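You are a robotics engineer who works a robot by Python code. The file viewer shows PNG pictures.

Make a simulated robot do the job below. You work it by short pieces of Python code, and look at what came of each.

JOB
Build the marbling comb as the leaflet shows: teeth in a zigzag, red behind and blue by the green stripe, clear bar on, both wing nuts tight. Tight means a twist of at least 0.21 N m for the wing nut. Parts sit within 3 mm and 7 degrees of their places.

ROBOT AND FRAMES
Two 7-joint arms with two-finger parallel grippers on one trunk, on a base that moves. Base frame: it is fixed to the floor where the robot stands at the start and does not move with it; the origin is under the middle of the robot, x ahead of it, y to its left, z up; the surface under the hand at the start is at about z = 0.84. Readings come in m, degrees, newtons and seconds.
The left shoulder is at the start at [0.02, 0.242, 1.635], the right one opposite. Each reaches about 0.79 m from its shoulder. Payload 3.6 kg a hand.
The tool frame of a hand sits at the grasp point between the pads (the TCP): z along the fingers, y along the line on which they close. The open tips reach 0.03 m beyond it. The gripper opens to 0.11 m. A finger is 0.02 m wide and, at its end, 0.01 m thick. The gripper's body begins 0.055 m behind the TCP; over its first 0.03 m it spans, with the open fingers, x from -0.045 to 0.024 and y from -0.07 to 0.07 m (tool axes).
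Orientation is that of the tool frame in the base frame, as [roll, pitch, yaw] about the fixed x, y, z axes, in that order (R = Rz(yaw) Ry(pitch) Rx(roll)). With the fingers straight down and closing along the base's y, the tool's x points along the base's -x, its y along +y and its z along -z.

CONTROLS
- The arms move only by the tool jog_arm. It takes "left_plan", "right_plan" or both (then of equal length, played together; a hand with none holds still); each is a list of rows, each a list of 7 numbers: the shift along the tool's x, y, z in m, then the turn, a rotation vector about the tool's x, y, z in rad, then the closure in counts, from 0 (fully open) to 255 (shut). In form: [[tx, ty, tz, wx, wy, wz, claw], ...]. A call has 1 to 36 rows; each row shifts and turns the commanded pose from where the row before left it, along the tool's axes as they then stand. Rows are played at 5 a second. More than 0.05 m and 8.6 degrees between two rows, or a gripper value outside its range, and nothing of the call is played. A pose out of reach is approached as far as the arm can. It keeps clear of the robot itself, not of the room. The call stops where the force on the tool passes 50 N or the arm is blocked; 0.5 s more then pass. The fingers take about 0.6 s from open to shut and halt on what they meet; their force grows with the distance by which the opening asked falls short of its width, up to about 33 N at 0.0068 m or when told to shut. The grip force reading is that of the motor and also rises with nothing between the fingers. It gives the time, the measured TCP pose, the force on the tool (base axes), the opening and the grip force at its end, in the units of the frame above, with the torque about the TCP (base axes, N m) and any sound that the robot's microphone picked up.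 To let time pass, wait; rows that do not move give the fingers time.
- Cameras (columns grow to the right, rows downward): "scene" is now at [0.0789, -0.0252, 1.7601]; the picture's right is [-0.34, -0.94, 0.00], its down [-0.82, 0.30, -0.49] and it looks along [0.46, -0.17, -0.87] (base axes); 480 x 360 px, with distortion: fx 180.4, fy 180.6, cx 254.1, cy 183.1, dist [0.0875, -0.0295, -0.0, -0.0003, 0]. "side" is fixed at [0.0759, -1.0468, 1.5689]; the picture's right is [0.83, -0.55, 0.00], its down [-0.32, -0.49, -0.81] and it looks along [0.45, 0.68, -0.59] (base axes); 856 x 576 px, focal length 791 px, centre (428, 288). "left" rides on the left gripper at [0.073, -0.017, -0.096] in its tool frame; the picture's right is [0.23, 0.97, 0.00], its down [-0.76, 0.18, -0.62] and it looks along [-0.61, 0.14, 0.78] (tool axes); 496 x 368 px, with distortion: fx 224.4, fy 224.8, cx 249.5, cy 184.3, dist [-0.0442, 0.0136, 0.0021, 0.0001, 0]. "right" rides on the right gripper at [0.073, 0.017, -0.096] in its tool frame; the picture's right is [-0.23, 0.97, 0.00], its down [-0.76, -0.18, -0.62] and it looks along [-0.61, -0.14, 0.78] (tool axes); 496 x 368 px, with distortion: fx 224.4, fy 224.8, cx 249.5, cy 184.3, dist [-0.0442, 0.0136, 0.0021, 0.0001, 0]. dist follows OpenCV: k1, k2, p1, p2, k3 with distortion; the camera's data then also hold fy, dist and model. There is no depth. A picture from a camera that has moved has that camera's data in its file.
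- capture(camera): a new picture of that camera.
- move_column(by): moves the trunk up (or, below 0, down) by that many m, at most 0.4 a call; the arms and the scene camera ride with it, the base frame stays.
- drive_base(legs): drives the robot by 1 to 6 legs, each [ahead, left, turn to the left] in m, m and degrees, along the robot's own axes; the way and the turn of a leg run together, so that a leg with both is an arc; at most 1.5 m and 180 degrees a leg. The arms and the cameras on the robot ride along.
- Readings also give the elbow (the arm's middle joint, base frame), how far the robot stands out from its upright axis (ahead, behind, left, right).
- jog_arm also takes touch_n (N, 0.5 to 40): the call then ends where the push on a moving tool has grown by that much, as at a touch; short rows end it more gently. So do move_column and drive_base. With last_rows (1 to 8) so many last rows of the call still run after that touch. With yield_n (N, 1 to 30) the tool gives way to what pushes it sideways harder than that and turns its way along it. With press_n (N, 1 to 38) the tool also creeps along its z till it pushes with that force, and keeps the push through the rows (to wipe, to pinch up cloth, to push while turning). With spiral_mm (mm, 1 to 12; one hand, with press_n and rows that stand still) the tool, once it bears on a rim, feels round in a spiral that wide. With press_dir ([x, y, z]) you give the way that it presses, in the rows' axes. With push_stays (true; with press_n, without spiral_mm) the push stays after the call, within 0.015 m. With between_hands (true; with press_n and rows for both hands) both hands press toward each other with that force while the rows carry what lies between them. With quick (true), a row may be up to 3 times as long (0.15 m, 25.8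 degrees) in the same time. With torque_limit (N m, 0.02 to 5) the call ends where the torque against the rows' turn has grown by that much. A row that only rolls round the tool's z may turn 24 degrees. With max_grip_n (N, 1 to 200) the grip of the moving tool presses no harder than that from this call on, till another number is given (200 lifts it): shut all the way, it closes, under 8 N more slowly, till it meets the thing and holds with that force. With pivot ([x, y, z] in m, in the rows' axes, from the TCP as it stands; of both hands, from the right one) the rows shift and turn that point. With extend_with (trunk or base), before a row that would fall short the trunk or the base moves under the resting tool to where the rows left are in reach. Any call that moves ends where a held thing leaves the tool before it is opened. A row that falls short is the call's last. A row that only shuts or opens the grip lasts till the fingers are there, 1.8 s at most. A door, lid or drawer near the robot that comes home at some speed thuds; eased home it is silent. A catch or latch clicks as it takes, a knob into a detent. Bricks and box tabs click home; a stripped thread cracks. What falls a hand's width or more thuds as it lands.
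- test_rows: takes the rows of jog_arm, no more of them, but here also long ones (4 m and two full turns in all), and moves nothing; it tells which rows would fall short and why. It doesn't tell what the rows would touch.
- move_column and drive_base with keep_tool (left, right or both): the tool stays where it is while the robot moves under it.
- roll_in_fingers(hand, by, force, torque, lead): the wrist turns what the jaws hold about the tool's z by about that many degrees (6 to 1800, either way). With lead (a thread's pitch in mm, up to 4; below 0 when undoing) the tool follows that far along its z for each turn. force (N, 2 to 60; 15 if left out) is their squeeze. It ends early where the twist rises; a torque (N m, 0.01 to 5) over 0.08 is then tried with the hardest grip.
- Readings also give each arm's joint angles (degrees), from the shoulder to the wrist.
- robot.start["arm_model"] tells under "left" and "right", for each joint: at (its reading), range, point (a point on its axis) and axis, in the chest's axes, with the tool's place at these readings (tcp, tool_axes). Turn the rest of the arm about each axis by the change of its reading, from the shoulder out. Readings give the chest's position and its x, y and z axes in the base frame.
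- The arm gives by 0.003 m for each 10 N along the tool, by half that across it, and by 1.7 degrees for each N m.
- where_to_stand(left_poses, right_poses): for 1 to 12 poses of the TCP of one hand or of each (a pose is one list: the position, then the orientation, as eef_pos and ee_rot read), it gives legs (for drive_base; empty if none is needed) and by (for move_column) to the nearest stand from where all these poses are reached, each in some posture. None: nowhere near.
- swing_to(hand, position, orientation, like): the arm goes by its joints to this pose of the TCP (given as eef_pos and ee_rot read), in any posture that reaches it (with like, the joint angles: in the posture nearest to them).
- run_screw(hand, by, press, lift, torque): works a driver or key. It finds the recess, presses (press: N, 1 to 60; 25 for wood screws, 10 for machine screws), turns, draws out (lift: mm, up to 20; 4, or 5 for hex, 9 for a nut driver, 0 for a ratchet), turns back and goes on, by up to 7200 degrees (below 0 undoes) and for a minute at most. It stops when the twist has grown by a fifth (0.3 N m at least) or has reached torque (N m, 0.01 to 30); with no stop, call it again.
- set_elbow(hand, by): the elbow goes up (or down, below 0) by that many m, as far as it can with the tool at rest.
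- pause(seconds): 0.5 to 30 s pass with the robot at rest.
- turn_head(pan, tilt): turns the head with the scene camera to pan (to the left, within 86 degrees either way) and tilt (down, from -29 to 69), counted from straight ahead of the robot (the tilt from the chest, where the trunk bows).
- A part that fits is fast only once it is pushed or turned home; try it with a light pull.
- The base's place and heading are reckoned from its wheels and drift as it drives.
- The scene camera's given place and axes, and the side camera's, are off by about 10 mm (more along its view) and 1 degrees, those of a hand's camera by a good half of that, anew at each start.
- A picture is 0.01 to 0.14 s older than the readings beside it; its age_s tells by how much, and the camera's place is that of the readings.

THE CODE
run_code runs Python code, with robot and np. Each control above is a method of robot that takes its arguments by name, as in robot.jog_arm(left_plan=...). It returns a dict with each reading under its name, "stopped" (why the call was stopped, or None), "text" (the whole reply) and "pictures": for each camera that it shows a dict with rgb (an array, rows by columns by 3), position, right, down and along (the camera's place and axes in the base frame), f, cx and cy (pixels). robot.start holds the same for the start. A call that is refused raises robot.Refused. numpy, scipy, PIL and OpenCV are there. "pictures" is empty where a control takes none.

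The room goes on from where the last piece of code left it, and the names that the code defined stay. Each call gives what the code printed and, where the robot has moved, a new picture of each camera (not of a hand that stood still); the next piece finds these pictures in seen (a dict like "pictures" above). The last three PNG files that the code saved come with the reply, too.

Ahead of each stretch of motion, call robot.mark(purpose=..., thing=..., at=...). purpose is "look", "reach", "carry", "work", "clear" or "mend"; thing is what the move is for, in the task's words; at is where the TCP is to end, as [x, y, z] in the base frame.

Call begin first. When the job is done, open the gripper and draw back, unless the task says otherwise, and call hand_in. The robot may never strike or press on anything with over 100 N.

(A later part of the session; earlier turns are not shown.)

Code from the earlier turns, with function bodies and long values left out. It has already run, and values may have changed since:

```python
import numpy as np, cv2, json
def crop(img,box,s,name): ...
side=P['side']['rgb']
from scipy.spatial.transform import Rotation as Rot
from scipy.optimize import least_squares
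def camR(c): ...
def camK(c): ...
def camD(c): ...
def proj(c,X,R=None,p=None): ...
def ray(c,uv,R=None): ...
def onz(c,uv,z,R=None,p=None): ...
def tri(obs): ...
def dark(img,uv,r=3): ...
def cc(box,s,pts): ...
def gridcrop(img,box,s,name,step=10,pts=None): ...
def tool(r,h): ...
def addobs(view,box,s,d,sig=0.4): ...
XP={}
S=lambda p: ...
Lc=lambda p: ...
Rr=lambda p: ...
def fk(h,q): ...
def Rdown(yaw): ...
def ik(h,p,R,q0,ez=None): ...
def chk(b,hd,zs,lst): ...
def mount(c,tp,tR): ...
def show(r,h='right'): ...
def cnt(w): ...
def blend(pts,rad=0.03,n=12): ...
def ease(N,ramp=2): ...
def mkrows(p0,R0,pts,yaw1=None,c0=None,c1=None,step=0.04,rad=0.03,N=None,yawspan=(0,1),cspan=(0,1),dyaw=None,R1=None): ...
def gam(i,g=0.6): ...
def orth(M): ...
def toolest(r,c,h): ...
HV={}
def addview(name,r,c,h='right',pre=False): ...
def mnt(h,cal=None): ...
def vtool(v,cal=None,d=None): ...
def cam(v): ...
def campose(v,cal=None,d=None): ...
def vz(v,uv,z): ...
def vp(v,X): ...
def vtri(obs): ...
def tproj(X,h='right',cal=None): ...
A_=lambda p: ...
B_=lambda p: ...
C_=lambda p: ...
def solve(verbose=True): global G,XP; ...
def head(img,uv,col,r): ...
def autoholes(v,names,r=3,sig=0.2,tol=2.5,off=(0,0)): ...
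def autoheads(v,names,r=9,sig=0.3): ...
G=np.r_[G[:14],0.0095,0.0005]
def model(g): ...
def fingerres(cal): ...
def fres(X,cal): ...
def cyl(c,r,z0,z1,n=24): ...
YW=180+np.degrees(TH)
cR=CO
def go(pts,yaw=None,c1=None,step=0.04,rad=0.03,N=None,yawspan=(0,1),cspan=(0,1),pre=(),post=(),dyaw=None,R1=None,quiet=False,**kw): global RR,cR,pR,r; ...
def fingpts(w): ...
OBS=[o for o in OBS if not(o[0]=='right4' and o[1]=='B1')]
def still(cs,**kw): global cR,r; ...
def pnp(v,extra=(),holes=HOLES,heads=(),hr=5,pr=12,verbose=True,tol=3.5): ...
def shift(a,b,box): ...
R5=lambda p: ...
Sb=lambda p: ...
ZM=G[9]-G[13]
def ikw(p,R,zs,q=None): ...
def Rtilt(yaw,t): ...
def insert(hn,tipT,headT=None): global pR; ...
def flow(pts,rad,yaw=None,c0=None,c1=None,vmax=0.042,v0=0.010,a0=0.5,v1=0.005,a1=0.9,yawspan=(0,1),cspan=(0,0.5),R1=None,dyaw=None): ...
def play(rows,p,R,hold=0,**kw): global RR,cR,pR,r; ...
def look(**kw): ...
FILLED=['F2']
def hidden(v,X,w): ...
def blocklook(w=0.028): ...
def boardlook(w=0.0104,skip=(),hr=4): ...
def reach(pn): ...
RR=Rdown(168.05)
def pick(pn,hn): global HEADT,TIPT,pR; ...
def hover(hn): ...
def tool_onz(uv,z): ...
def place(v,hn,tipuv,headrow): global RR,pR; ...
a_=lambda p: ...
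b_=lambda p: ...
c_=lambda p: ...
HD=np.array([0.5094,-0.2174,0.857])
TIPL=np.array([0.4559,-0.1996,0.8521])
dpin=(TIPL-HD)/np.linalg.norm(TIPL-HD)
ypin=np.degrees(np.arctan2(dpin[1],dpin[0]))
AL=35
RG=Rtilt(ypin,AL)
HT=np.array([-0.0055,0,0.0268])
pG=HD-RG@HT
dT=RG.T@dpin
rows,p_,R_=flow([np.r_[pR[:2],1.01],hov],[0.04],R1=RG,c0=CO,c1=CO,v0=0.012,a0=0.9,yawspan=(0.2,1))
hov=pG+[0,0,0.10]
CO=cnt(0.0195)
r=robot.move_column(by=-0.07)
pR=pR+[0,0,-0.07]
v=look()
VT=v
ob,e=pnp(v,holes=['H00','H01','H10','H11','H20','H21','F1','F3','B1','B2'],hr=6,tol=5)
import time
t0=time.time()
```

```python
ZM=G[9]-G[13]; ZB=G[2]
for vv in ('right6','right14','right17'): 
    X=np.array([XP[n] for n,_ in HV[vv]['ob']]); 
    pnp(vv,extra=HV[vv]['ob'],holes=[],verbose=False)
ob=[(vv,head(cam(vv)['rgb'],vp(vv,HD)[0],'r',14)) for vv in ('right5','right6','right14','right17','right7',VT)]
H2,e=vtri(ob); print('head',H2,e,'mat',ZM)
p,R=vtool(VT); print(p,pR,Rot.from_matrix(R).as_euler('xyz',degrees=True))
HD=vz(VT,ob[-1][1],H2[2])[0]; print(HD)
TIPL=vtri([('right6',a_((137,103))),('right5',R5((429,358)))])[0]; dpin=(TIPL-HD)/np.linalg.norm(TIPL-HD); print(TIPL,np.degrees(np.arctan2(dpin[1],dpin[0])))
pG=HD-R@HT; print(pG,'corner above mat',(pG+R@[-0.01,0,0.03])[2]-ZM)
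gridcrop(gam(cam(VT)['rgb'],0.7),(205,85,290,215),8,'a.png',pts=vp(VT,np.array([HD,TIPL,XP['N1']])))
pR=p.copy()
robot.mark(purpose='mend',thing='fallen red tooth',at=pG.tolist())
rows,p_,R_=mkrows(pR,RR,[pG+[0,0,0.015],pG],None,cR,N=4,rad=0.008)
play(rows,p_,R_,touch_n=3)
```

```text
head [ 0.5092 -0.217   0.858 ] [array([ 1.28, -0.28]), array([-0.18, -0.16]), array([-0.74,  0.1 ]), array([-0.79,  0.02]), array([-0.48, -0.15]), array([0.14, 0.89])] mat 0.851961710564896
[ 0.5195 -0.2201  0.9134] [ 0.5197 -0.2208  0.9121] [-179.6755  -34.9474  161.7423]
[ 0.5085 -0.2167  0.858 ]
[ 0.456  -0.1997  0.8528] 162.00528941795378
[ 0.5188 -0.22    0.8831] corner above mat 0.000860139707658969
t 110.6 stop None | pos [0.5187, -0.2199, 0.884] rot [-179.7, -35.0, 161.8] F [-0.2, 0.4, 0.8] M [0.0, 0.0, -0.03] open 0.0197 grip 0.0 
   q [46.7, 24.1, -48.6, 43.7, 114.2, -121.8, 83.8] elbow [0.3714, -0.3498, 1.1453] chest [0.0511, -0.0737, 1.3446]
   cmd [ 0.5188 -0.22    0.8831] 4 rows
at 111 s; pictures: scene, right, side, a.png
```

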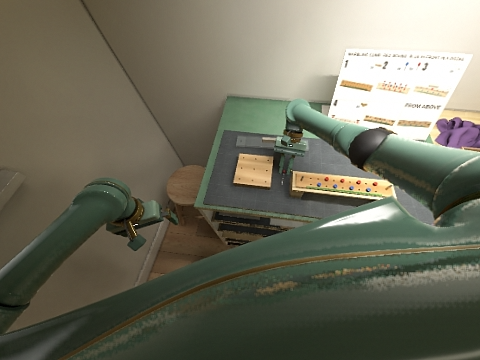

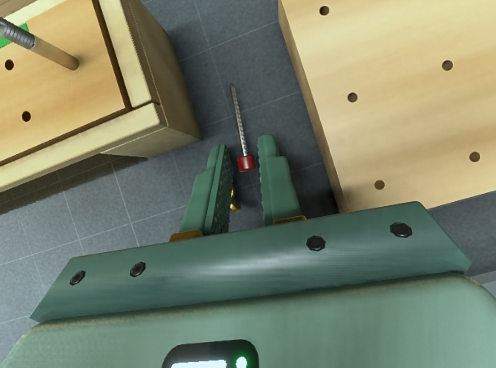

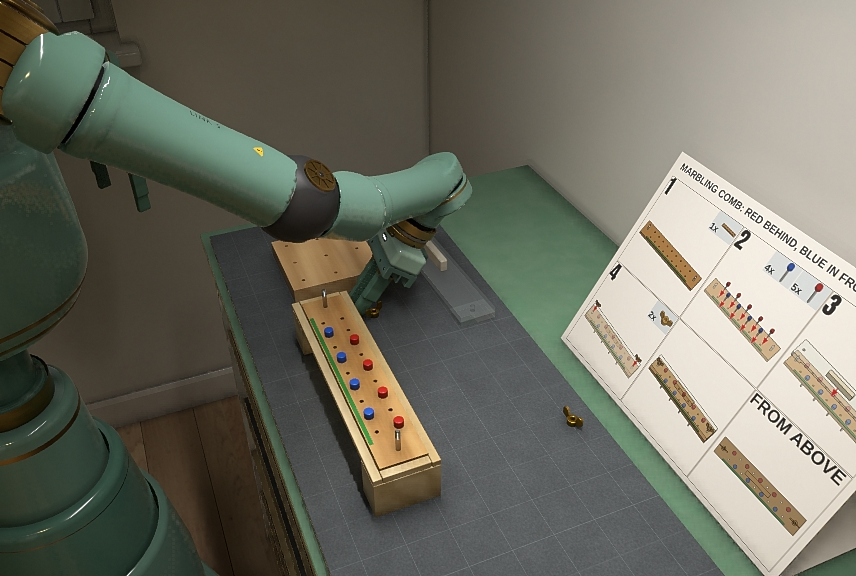

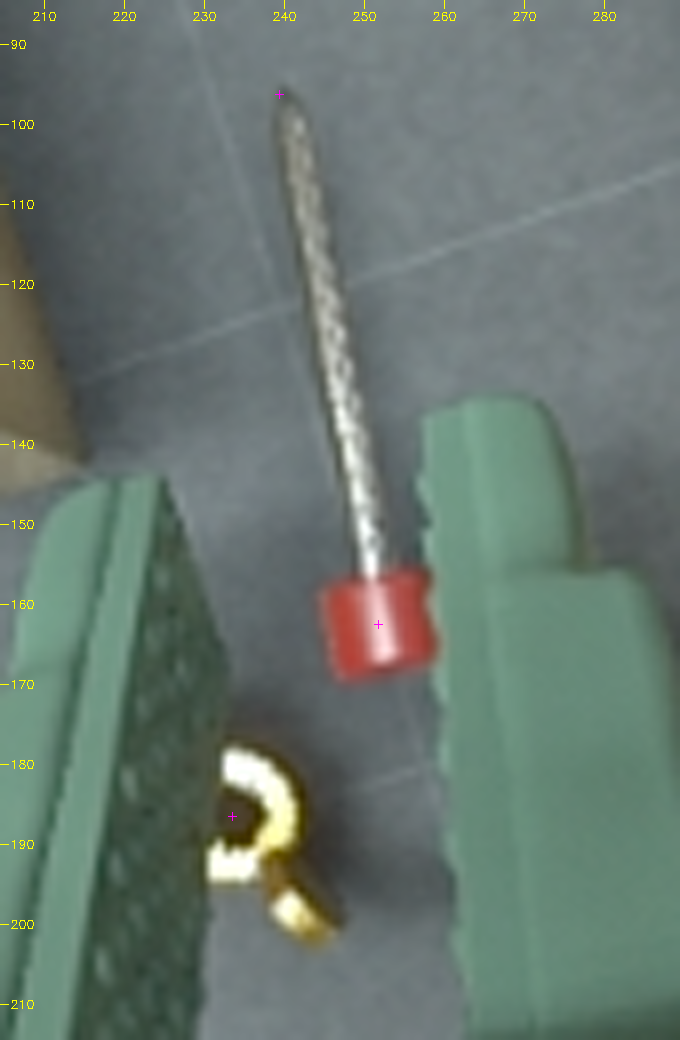

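```python
v=look(); pnp(v,holes=['H00','H10','H11','H20','H21','F1','B1'],hr=7); p,R=vtool(v)
u=head(cam(v)['rgb'],tproj(HT)[0],'r',16); Hn=vz(v,u,HD[2])[0]; hT=R.T@(Hn-p); print(p,pR,'head in tool',hT,'corner',(p+R@[-0.01,0,0.03])[2]-ZM)
assert abs(hT[1])<0.0015 and hT[2]<0.028
pR=p.copy()
still([255],max_grip_n=20); g0=robot.capture(camera='right')['pictures']['right']['rgb']
assert 0.009<r['right_opening']<0.0125
robot.mark(purpose='mend',thing='fallen red tooth',at=(pR+[0,0,0.025]).tolist())
play(*mkrows(pR,RR,[pR+[0,0,0.025]],None,255,N=4),hold=1)
g1=robot.capture(camera='right')['pictures']['right']['rgb']
gridcrop(gam(g0,0.7),(205,75,290,185),9,'a.png'); gridcrop(gam(g1,0.7),(205,75,290,185),9,'b.png')
```

```text
right33 n 5 rms 0.07 d [ 0.43  0.84 -0.29  0.03 -0.02 -0.14]
[ 0.5191 -0.2191  0.8827] [ 0.5188 -0.22    0.8831] head in tool [-0.0053 -0.0006  0.0264] corner 0.000376003864787644
t 111.9 stop None | pos [0.5188, -0.2185, 0.8836] rot [-179.8, -34.6, 161.9] F [-0.1, -0.3, 0.9] M [0.01, -0.01, 0.0] open 0.0106 grip 17.0 
   q [46.4, 24.4, -48.6, 44.6, 114.0, -121.5, 84.0] elbow [0.37, -0.3505, 1.1468] chest [0.0512, -0.0736, 1.3446]
t 113.1 stop None | pos [0.5189, -0.2216, 0.9089] rot [179.7, -34.7, 162.1] F [-0.2, 0.6, -0.4] M [0.05, 0.01, 0.01] open 0.0106 grip 19.7 
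   q [46.4, 27.8, -49.0, 52.1, 119.1, -125.1, 90.5] elbow [0.3712, -0.3678, 1.1508] chest [0.051, -0.0737, 1.3446]
   cmd [ 0.5191 -0.2191  0.9077] 5 rows
at 113 s; pictures: scene, right, side, a.png, b.png
```

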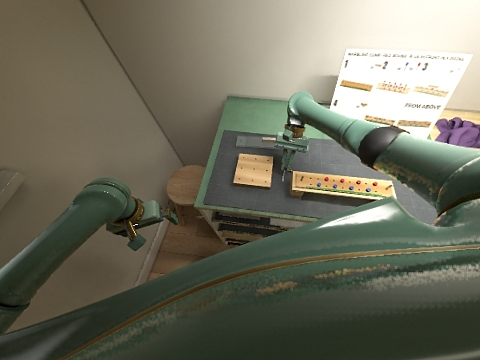

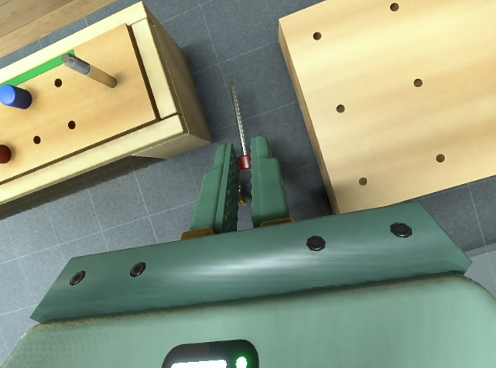

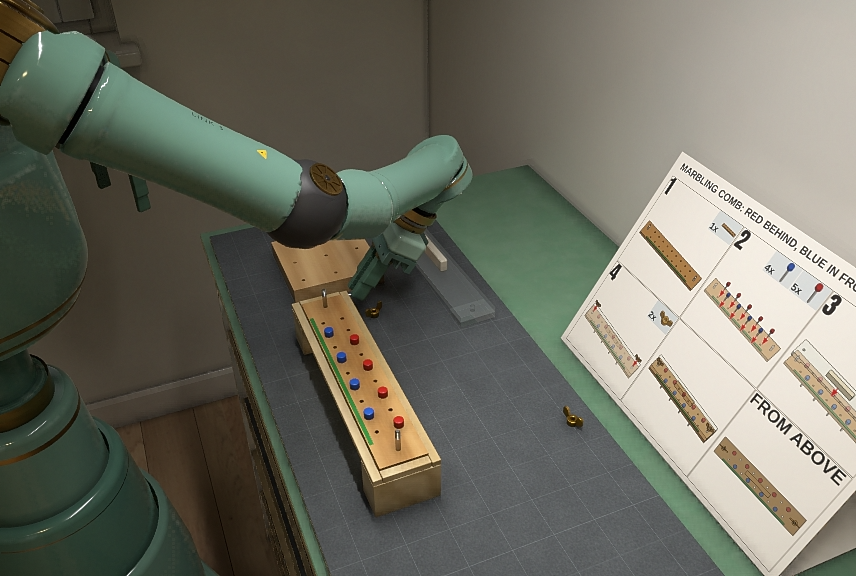

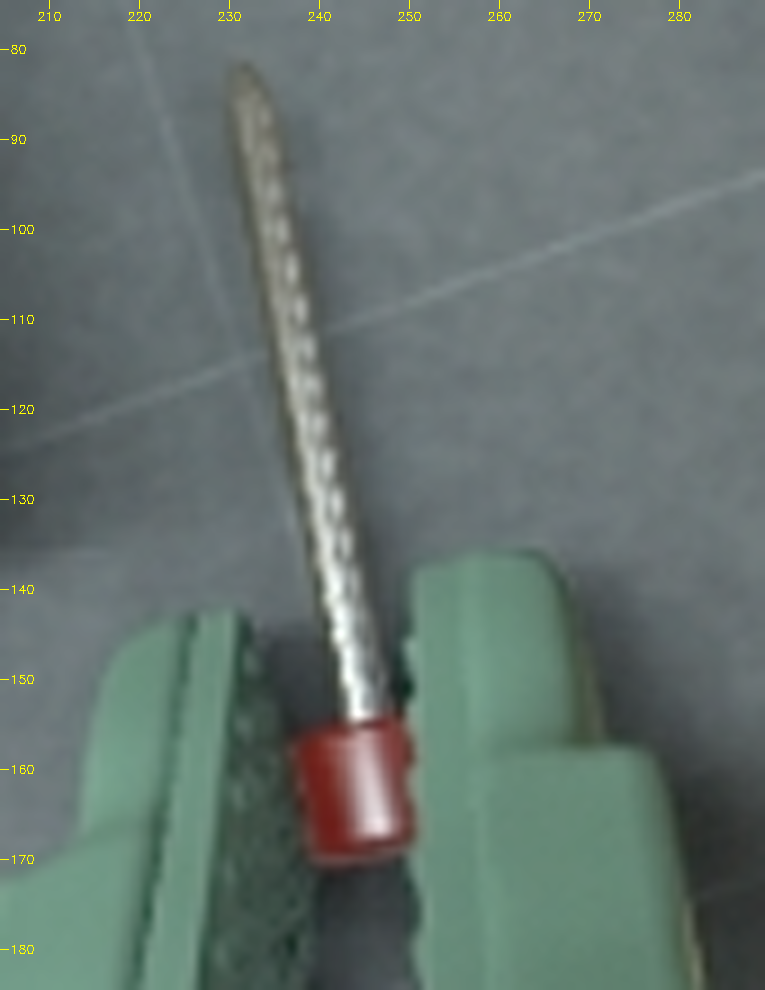

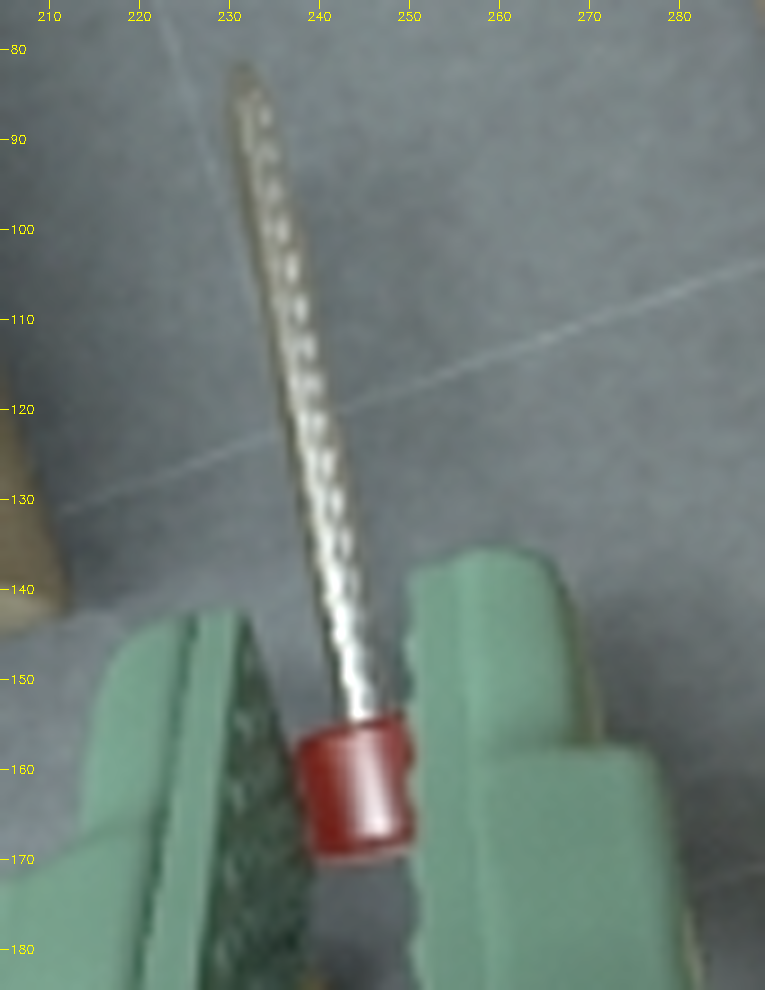

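```python
hT=np.array([-0.0053,0,0.0264]); hT=tool_onz((245.3,162.0),0.0264); print(hT)
tipL=R.T@(TIPL-p); print(tipL,tproj(tipL))
tT=tool_onz((231.6,81.5),tipL[2]); print(tT,np.linalg.norm(tT-hT)); dT=(tT-hT)/np.linalg.norm(tT-hT); ang=np.degrees(np.arctan2(dT[0],dT[2])); print(dT,ang)
def align(Rn,d):
    a=Rn@d; b=np.array([0,0,-1.]); ax=np.cross(a,b); return Rot.from_rotvec(ax/np.linalg.norm(ax)*np.arcsin(np.linalg.norm(ax))).as_matrix()@Rn
RP=align(Rtilt(YW-8,-ang),dT); pH=XP['B1']+[0,0,0.012]-RP@tT
def sim(rows,pts):
    p,R=pR.copy(),RR.copy(); out=[]
    for w in rows:
        p=p+R@w[:3]; R=R@Rot.from_rotvec(w[3:6]).as_matrix(); out.append([p+R@x for x in pts])
    return np.array(out)
rows,p_,R_=flow([np.r_[pR[:2],1.025],np.r_[pH[:2],1.025],pH],[0.06,0.02],R1=RP,vmax=0.025,v0=0.012,a0=0.5,yawspan=(0.15,0.88))
print(len(rows),pH); print(sim(rows,[tT])[:,0].round(3).T, XP['S1b'])
print(robot.test_rows(right_plan=rows)['text'])
```

```text
[-0.0048 -0.0008  0.0264]
[ 0.037  -0.001   0.0624] [[230.5164  83.3671]]
[0.038  0.     0.0624] 0.05589220684244014
[0.7653 0.0147 0.6435] 49.940973283803544
15 [ 0.4196 -0.283   0.9955]
[[ 0.456  0.456  0.46   0.464  0.467  0.469  0.468  0.467  0.466  0.464  0.461  0.456  0.446  0.441  0.441]
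 [-0.198 -0.198 -0.2   -0.202 -0.207 -0.213 -0.221 -0.23  -0.24  -0.251 -0.262 -0.274 -0.289 -0.292 -0.292]
 [ 0.893  0.915  0.928  0.937  0.943  0.948  0.951  0.952  0.953  0.952  0.952  0.954  0.951  0.934  0.926]] [ 0.4351 -0.2568  0.9143]
every row is in reach
at 113 s; pictures: scene, side
```

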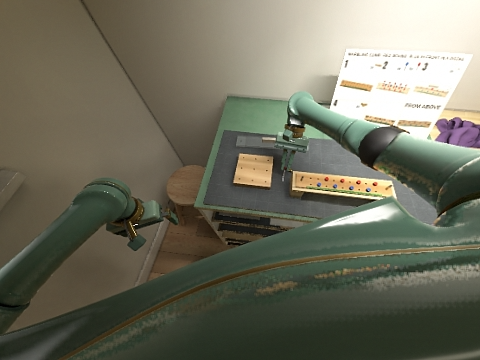

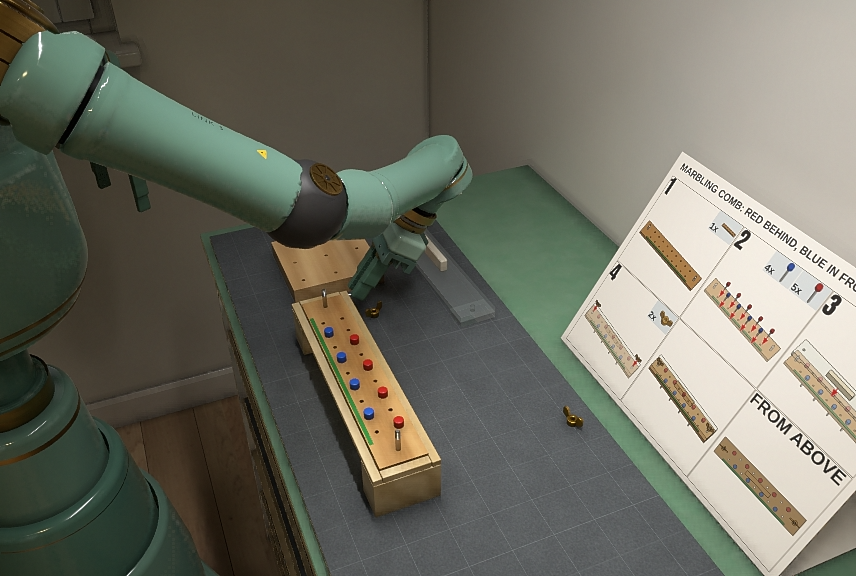

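```python
hT=np.array([-0.0049,-0.0001,0.0264]); dT=(tT-hT)/np.linalg.norm(tT-hT)
RP=align(Rtilt(YW-8,-ang),dT); pH=XP['B1']+[0,0,0.012]-RP@tT
rows,p_,R_=flow([np.r_[pR[:2],1.027],np.r_[pH[:2],1.027],pH],[0.06,0.02],R1=RP,vmax=0.014,v0=0.010,a0=0.5,yawspan=(0.15,0.88))
robot.mark(purpose='mend',thing='fallen red tooth',at=pH.tolist())
play(rows,p_,R_,hold=1)
```

```text
t 116.9 stop None | pos [0.4183, -0.2844, 0.9974] rot [-179.7, 50.4, 161.2] F [-0.4, 0.9, 0.0] M [0.02, 0.02, 0.0] open 0.0106 grip 19.5 
   q [22.7, 57.1, -73.3, 136.4, 32.1, -128.1, 152.4] elbow [0.2662, -0.521, 1.1648] chest [0.0509, -0.0738, 1.3446]
   cmd [ 0.4192 -0.2837  0.9955] 19 rows
at 117 s; pictures: scene, right, side
```

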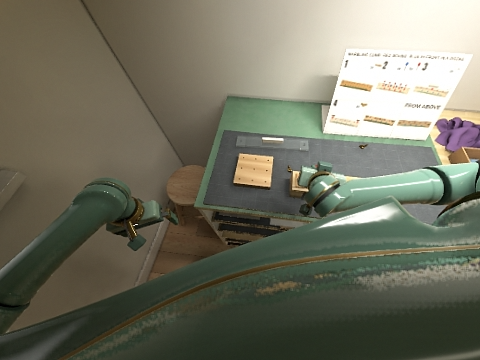

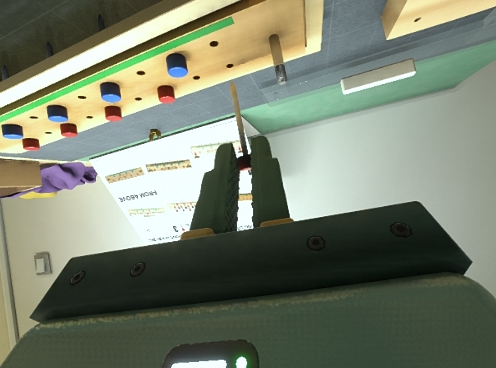

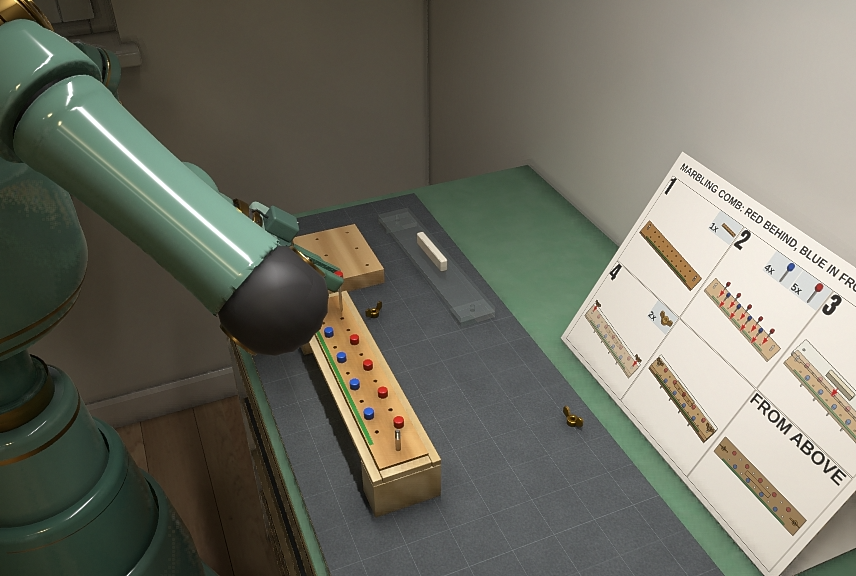

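```python
v=look(); ob,e=pnp(v,holes=['F1','F3','F5','F7','B1','B2','B4','B6','H00'],hr=4,tol=4); print([n for n,_ in ob],e.round(2).T)
p,R=vtool(v); print(p,pR,'tip',p+R@tT,'hole',XP['B1'],'dir',R@dT)
gridcrop(gam(cam(v)['rgb'],0.8),(195,45,290,180),8,'a.png',pts=np.vstack([vp(v,XP['B1']),tproj(tT),tproj(hT)]))
gridcrop(gam(seen['side']['rgb'],0.8),(320,262,365,325),17,'b.png',pts=vp('side0',np.array([XP['B1'],p+R@tT,p+R@hT])))
crop(np.ascontiguousarray(np.rot90(cam(v)['rgb'][110:250,80:280],2)),(0,0,200,140),6,'c.png')
```

```text
right34 n 8 rms 0.03 d [-1.19 -0.03 -0.45  0.03  0.   -0.03]
['F1', 'F3', 'F5', 'F7', 'B1', 'B2', 'B4', 'B6'] [[ 0.02  0.01 -0.02 -0.01  0.   -0.01 -0.06  0.04]
 [ 0.04 -0.02 -0.04 -0.01  0.02 -0.03 -0.01  0.03]]
[ 0.418  -0.2839  0.9953] [ 0.4192 -0.2837  0.9955] tip [ 0.4404 -0.2918  0.9262] hole [ 0.4412 -0.2917  0.9143] dir [ 0.0053 -0.0025 -1.    ]
at 117 s; pictures: a.png, b.png, c.png
```

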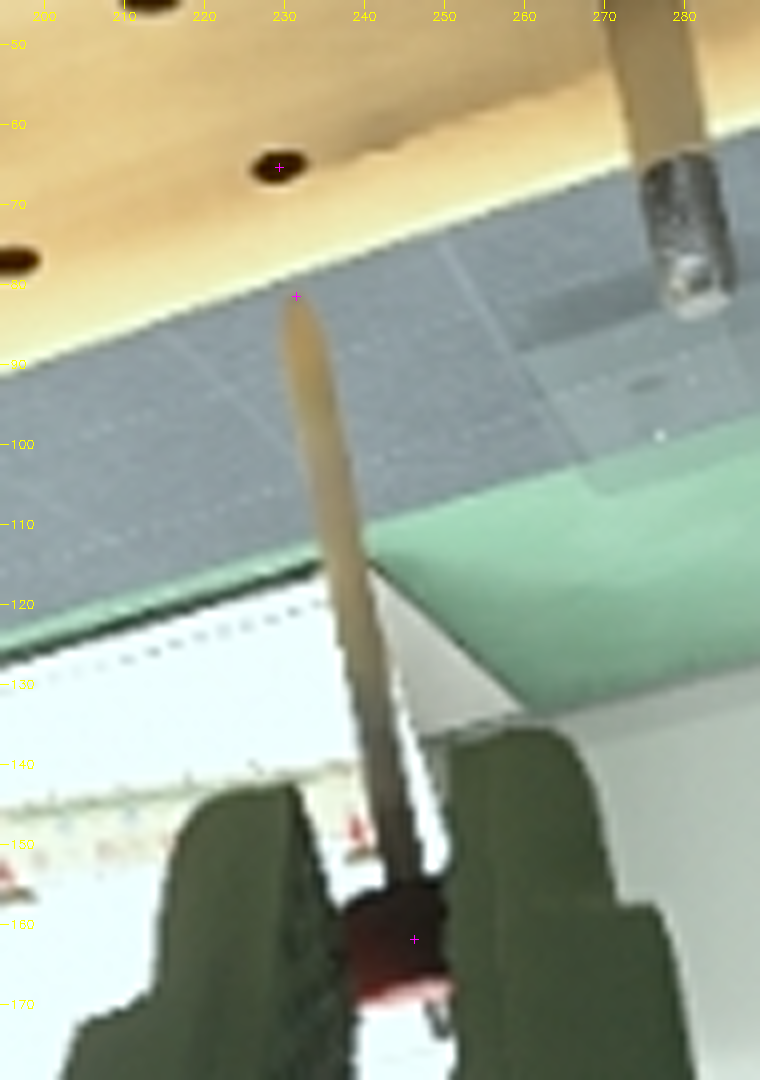

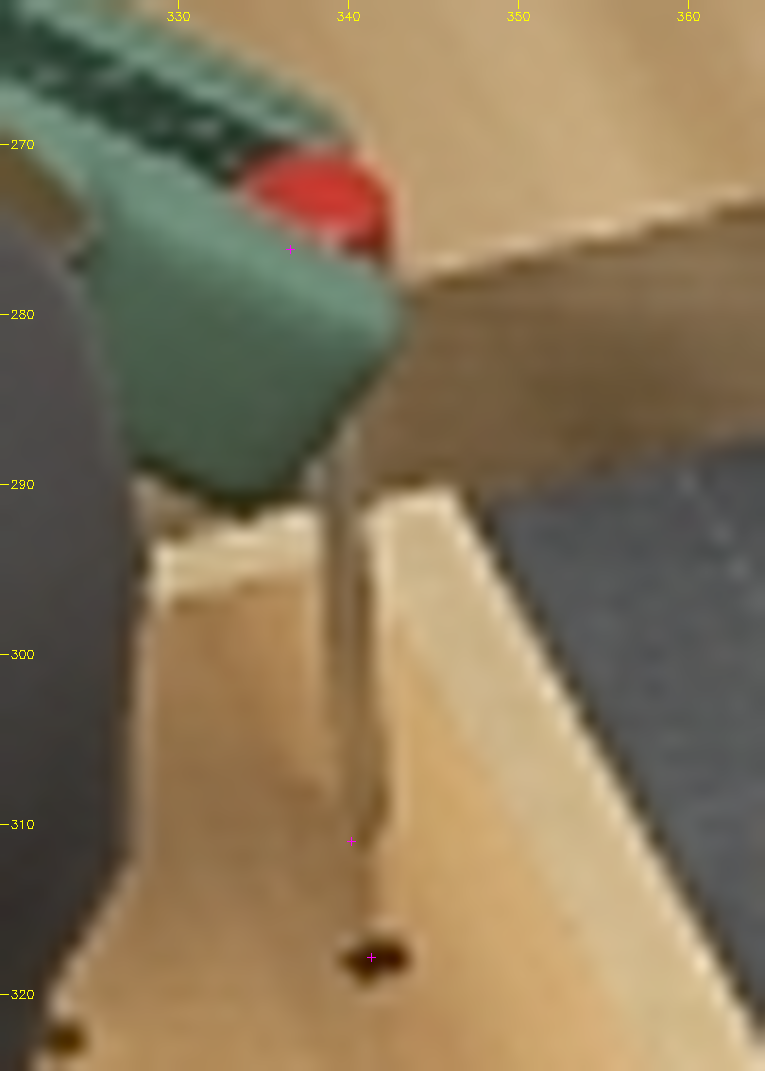

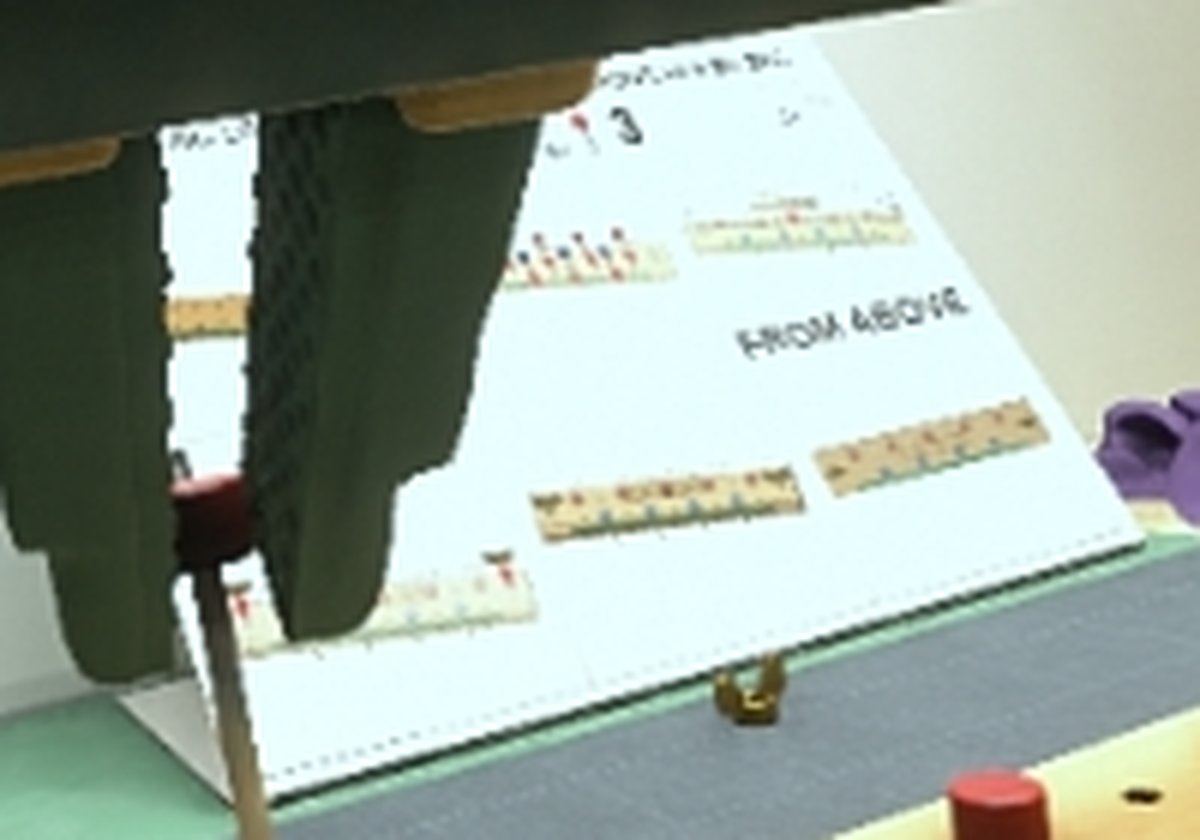

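```python
tw,e1=vtri([(v,np.array([231.8,81.0])),('side0',np.array([341.0,311.5]))]); hw,e2=vtri([(v,np.array([245.8,162.0])),('side0',np.array([338.3,275.4]))])
print(tw,e1,hw,e2,np.linalg.norm(tw-hw),R.T@(tw-p),R.T@(hw-p))
pR=p.copy()
a=pR+(XP['B1']+[0,0,0.003]-tw)
low=(p+R@[0.01,0,0.03])[2]; dz=ZB+0.002-low
b=pR+np.r_[(XP['B1']-(0.7*hw+0.3*tw))[:2],dz]; print(a,b,'head bottom above board',hw[2]+dz-0.004-ZB)
robot.mark(purpose='mend',thing='fallen red tooth',at=b.tolist())
r1_,p_,R_=mkrows(pR,RR,[a],None,255,N=1); r2_,p_,R_=mkrows(p_,R_,[b],None,255,N=3)
play(r1_+r2_,p_,R_,touch_n=3)
```

```text
[ 0.4414 -0.2922  0.9253] [array([-0.1 , -0.11]), array([ 0.02, -0.07])] [ 0.442  -0.2927  0.9824] [array([0.7 , 0.69]), array([-0.02,  0.52])] 0.05715351500076854 [0.0381 0.     0.0638] [-0.0064 -0.0004  0.0279]
[ 0.4178 -0.2834  0.9873] [ 0.4174 -0.283   0.9432] head bottom above board 0.011980650185738795
t 119.4 stop None | pos [0.4173, -0.2849, 0.9459] rot [-179.7, 50.4, 161.1] F [0.0, 0.8, 0.3] M [0.01, -0.04, 0.05] open 0.0106 grip 19.5 
   q [23.2, 54.5, -79.3, 126.7, 23.5, -118.9, 152.7] elbow [0.2698, -0.5105, 1.1535] chest [0.0509, -0.0738, 1.3448]
   cmd [ 0.4174 -0.283   0.9432] 4 rows
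at 119 s; pictures: scene, right, side
```

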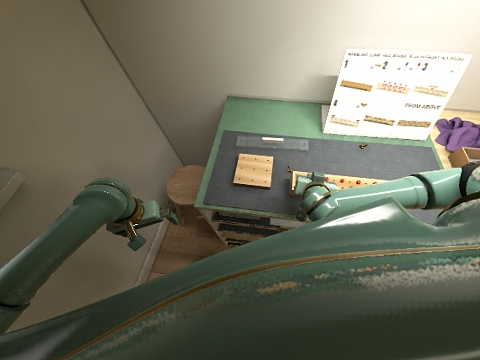

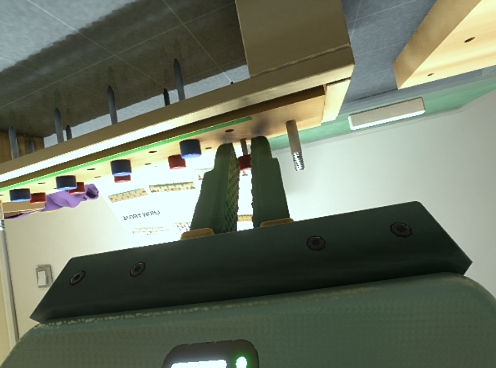

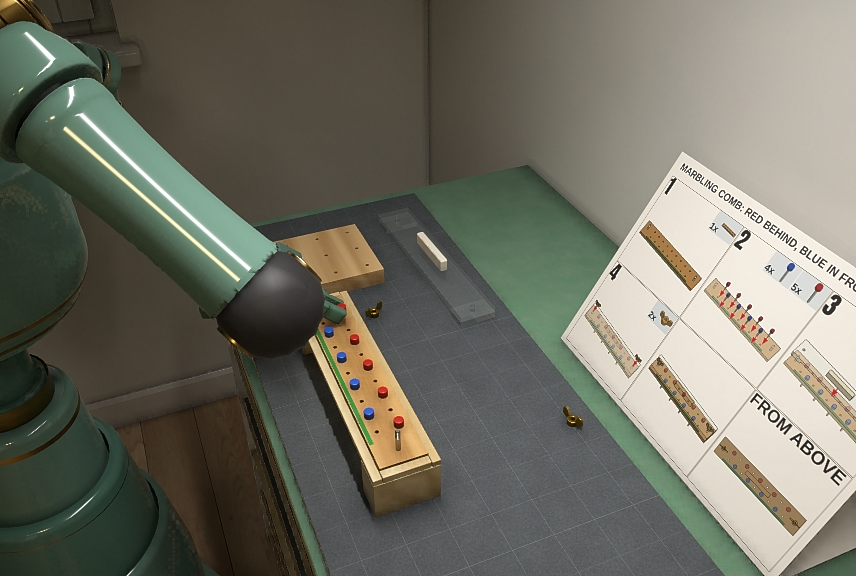

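```python
robot.mark(purpose='clear',thing='red tooth',at=pR.tolist())
still([CO,CO]); FILLED.append('B1')
v=look(); ob,e=pnp(v,holes=['F1','F3','F5','H00','H10'],hr=4,tol=4); p,R=vtool(v); print(p,pR)
pts=np.vstack([vp(v,XP[n]+np.array([[0,0,0.008]])) for n in FILLED])
gridcrop(gam(cam(v)['rgb'],0.7),(0,100,330,215),4.2,'a.png',step=20,pts=pts)
gridcrop(gam(cam(v)['rgb'],0.7),(200,110,320,185),10,'b.png',pts=vp(v,cyl(XP['B1'],0.006,0,0.008,12)))
```

```text
t 120.2 stop None | pos [0.4168, -0.2848, 0.9462] rot [-179.7, 50.4, 161.2] F [-0.2, -0.1, 0.3] M [0.01, -0.02, 0.01] open 0.02 grip 0.1 
   q [23.1, 54.5, -79.3, 126.8, 23.6, -119.0, 152.7] elbow [0.2698, -0.5105, 1.1535] chest [0.0509, -0.0738, 1.3448]
right35 n 3 rms 0.33 d [ 0.72 -0.47 -0.    0.02 -0.03 -0.02]
[ 0.4182 -0.284   0.9436] [ 0.4174 -0.283   0.9432]
at 120 s; pictures: scene, right, side, a.png, b.png
```

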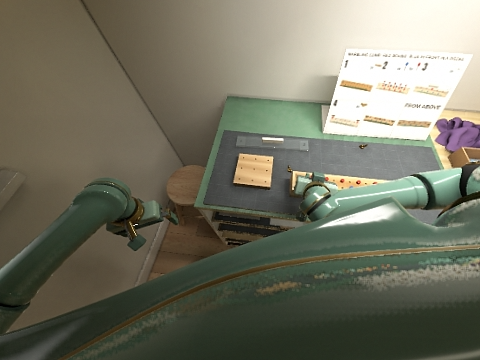

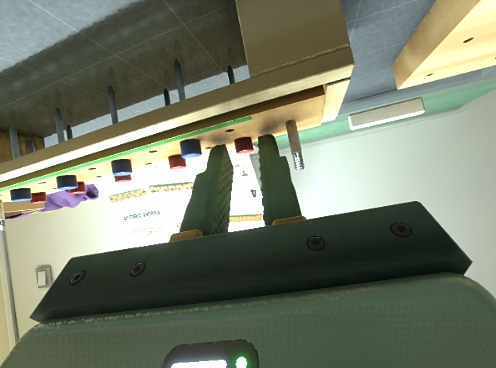

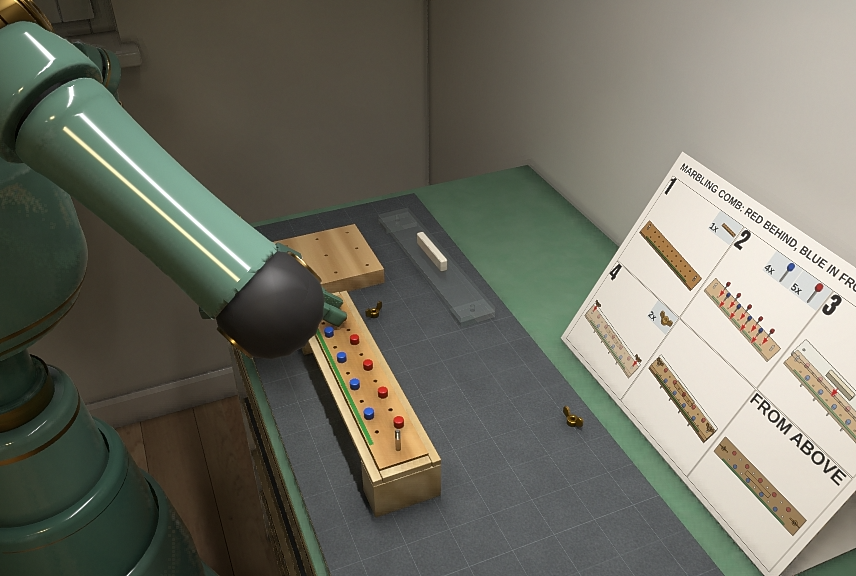

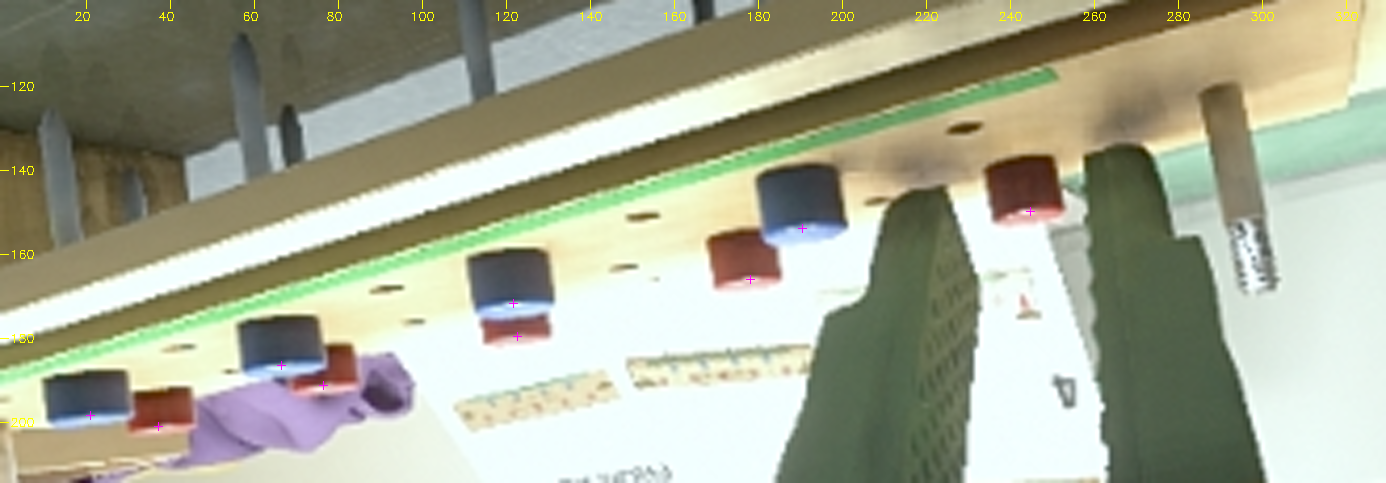

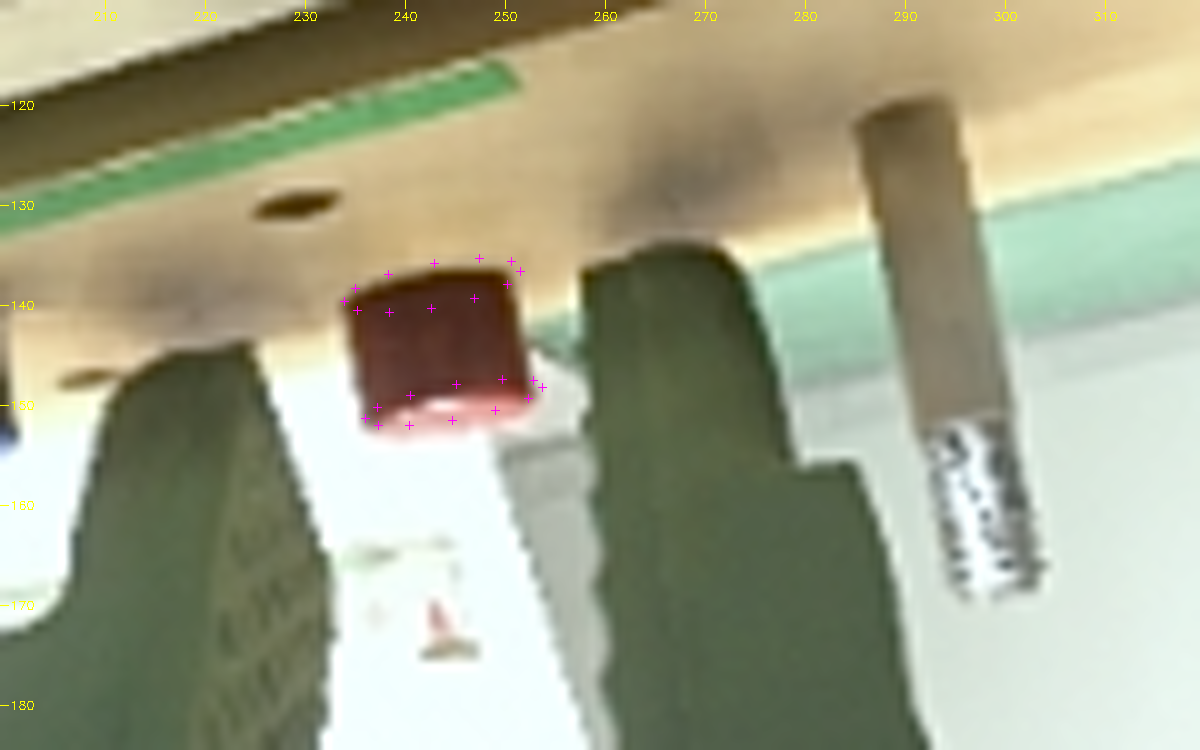

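```python
def enh(img,box,s,name,pts=None,lo=None,hi=None):
    sub=img[box[1]:box[3],box[0]:box[2]].astype(float); g=sub.mean(2); lo=np.percentile(g,3) if lo is None else lo; hi=np.percentile(g,85) if hi is None else hi
    im=np.clip((img.astype(float)-lo*0.9)/(hi*1.25-lo*0.9),0,1)*255; gridcrop(im.astype(np.uint8),box,s,name,pts=pts)
enh(cam('right5')['rgb'],(265,155,430,225),8,'a.png')
enh(cam('right18')['rgb'],(325,165,496,235),8,'b.png')
enh(cam('right34')['rgb'],(250,10,496,115),5.5,'c.png')
```

```text
at 120 s; pictures: a.png, b.png, c.png
```

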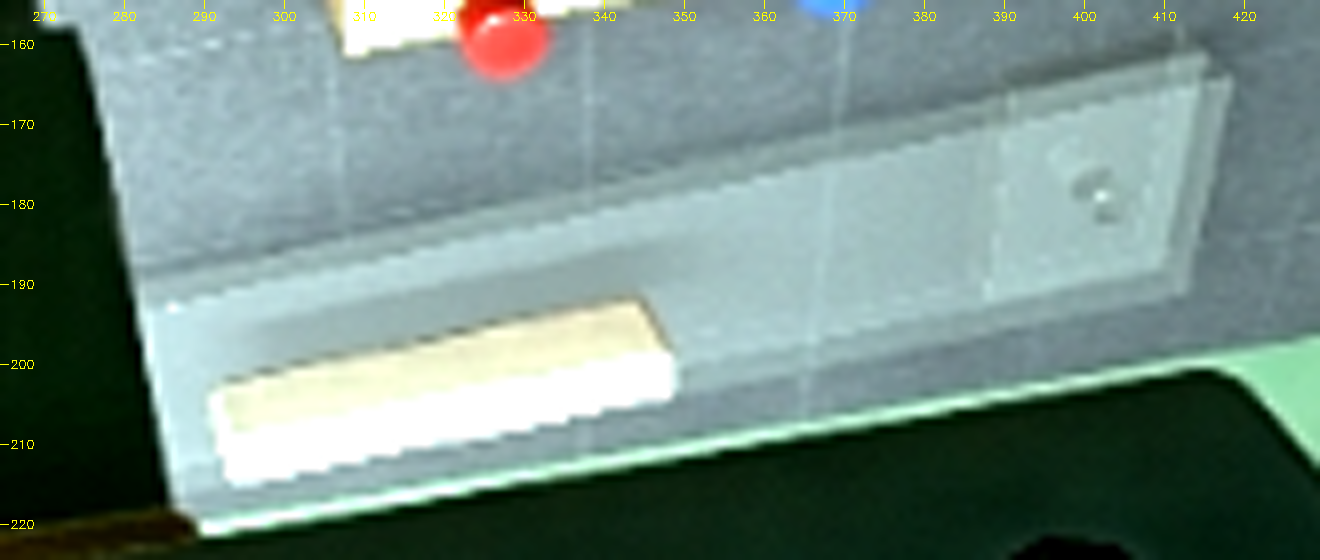

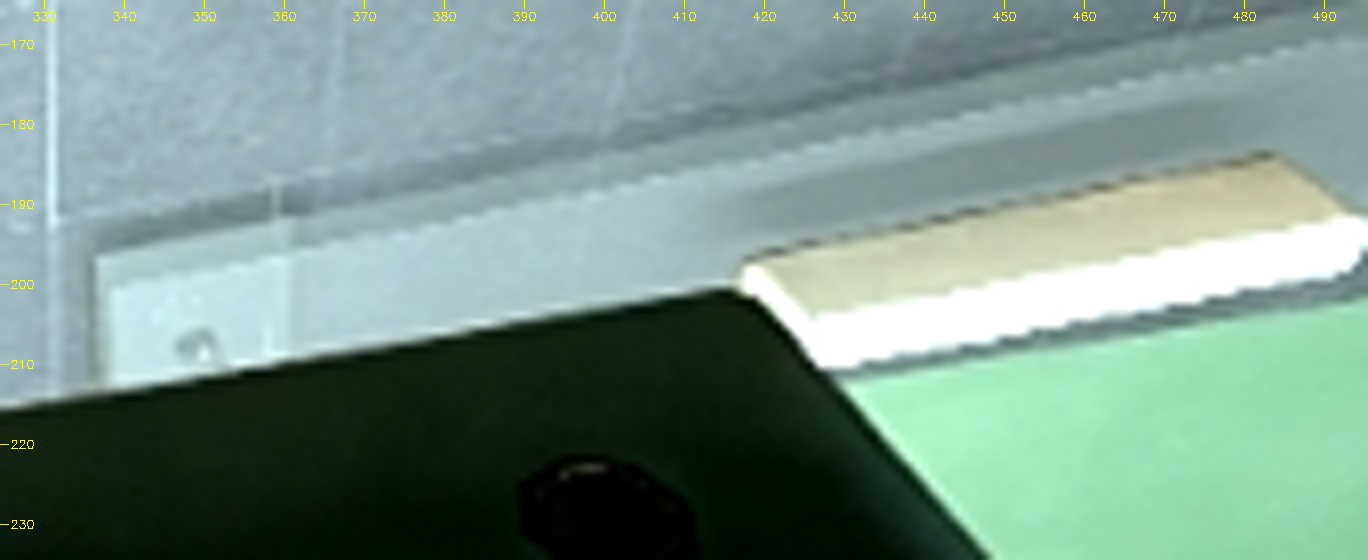

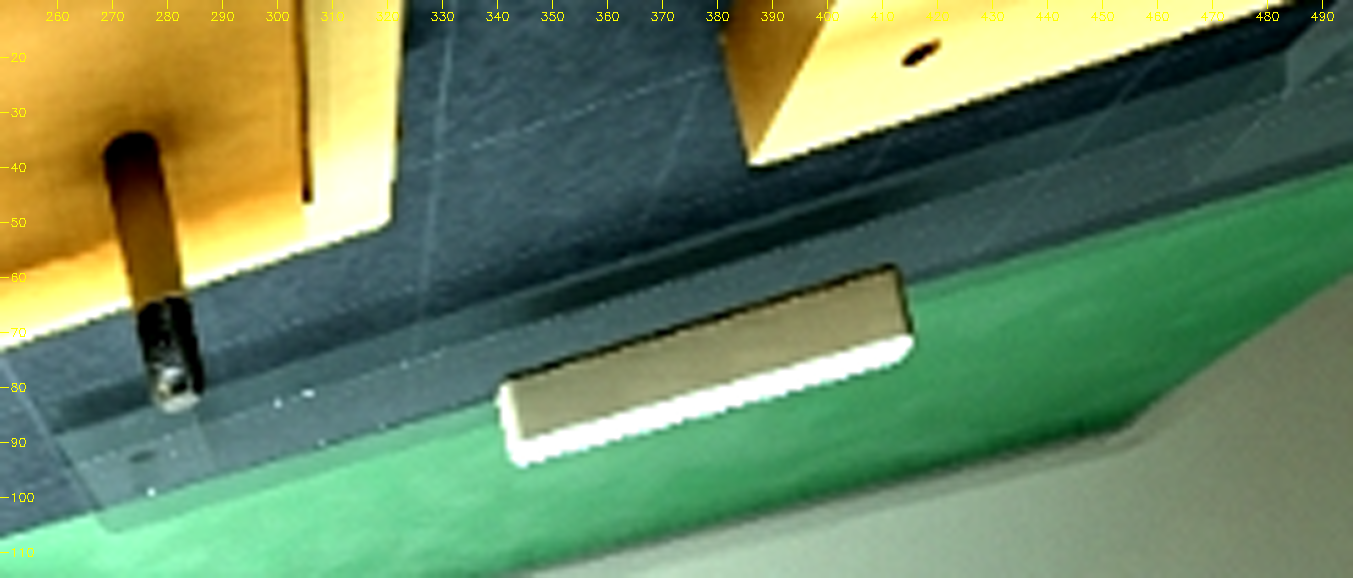

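```python
def barpts(b):
    x,y,th,hl,hw,zt,zb,pl,pw=b[:9]; u=np.array([-np.sin(th),np.cos(th),0]); w=np.array([np.cos(th),np.sin(th),0]); o=np.array([x,y,0]); Z=np.array([0,0,1.])
    X={}
    for a,sa in (('l',1),('r',-1)):
        for c,sc in (('f',-1),('b',1)):
            X['ht'+a+c]=o+u*sa*hl+w*sc*hw+Z*zt; X['hb'+a+c]=o+u*sa*hl+w*sc*hw+Z*zb
            X['pt'+a+c]=o+u*sa*pl+w*sc*pw+Z*zb; X['pb'+a+c]=o+u*sa*pl+w*sc*pw+Z*b[9]
        X['ot'+a]=o+u*sa*0.137+Z*zb; X['om'+a]=o+u*sa*0.137+Z*b[10]
    return X
BO=[]
def ab(v,box,s,d):
    for n,p in d.items(): BO.append((v,n,cc(box,s,[p])[0]))
ab('right5',(265,155),8,dict(hbrf=(210,386),hblf=(638,298),htrb=(228,488),htlb=(678,396),htlf=(672,350),oml=(1093,186),otl=(1107,206),ptlf=(1231,78),ptlb=(1187,292)))
ab('right18',(325,165),8,dict(hbrf=(745,259),hblf=(1275,152),htrf=(808,318),htrb=(822,372),omr=(197,346)))
ab('right34',(250,10),5.5,dict(hbrf=(505,380),hblf=(897,263),htrf=(523,441),htlf=(914,336),htrb=(514,466)))
ab('side0',(370,190),8,dict(htrf=(562,577),htrb=(619,565),htlf=(373,348),htlb=(423,334),hbrf=(564,651),hbrb=(618,640),ptrb=(998,938),pbrb=(1000,1018),ptlf=(68,198),ptlb=(305,145),omr=(820,960),otr=(818,925)))
def f(b): X=barpts(b); return np.concatenate([vp(v,X[n])[0]-u for v,n,u in BO])
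s=least_squares(f,[0.659,-0.186,-0.16,0.045,0.006,0.888,0.868,0.155,0.028,0.852,0.86],loss='soft_l1',f_scale=0.4,x_scale=0.001); BAR=s.x; print(BAR,np.degrees(BAR[2]))
for (v,n,u),e in zip(BO,s.fun.reshape(-1,2)): print(v,n,e.round(1),end='; ')
X=barpts(BAR); enh(side,(370,190,510,335),8,'a.png',pts=vp('side0',np.array(list(X.values()))),lo=45,hi=110)
```

```text
[ 0.6566 -0.1846 -0.1558  0.0437  0.0058  0.8882  0.8698  0.1538  0.0275  0.849   0.8603] -8.92451494550147
right5 hbrf [ 0.5 -0.8]; right5 hblf [ 0.3 -0.9]; right5 htrb [ 1.1 -0.9]; right5 htlb [-0.7 -0.4]; right5 htlf [0.  0.2]; right5 oml [ 0.1 -0.4]; right5 otl [1.5 0.7]; right5 ptlf [0.2 0.3]; right5 ptlb [-0.2  0.5]; right18 hbrf [-0.4 -0.5]; right18 hblf [-0.4 -0.2]; right18 htrf [-0.4  1.1]; right18 htrb [-3.8  0.1]; right18 omr [-0.4  0. ]; right34 hbrf [-0.3 -0.7]; right34 hblf [-0.2 -0.4]; right34 htrf [-0.8  1. ]; right34 htlf [-0.1  0.1]; right34 htrb [ 0.1 -0.5]; side0 htrf [ 0.2 -0.4]; side0 htrb [-0.  -0.8]; side0 htlf [-0.1  0.1]; side0 htlb [0.2 0.1]; side0 hbrf [-0.   0.3]; side0 hbrb [ 0.  -0.2]; side0 ptrb [ 0.1 -1.4]; side0 pbrb [-0.7 -0. ]; side0 ptlf [-0.3 -0.5]; side0 ptlb [-0.3 -1.2]; side0 omr [-0.3 -0.3]; side0 otr [ 0.1 -1.1];
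at 120 s; pictures: a.png
```

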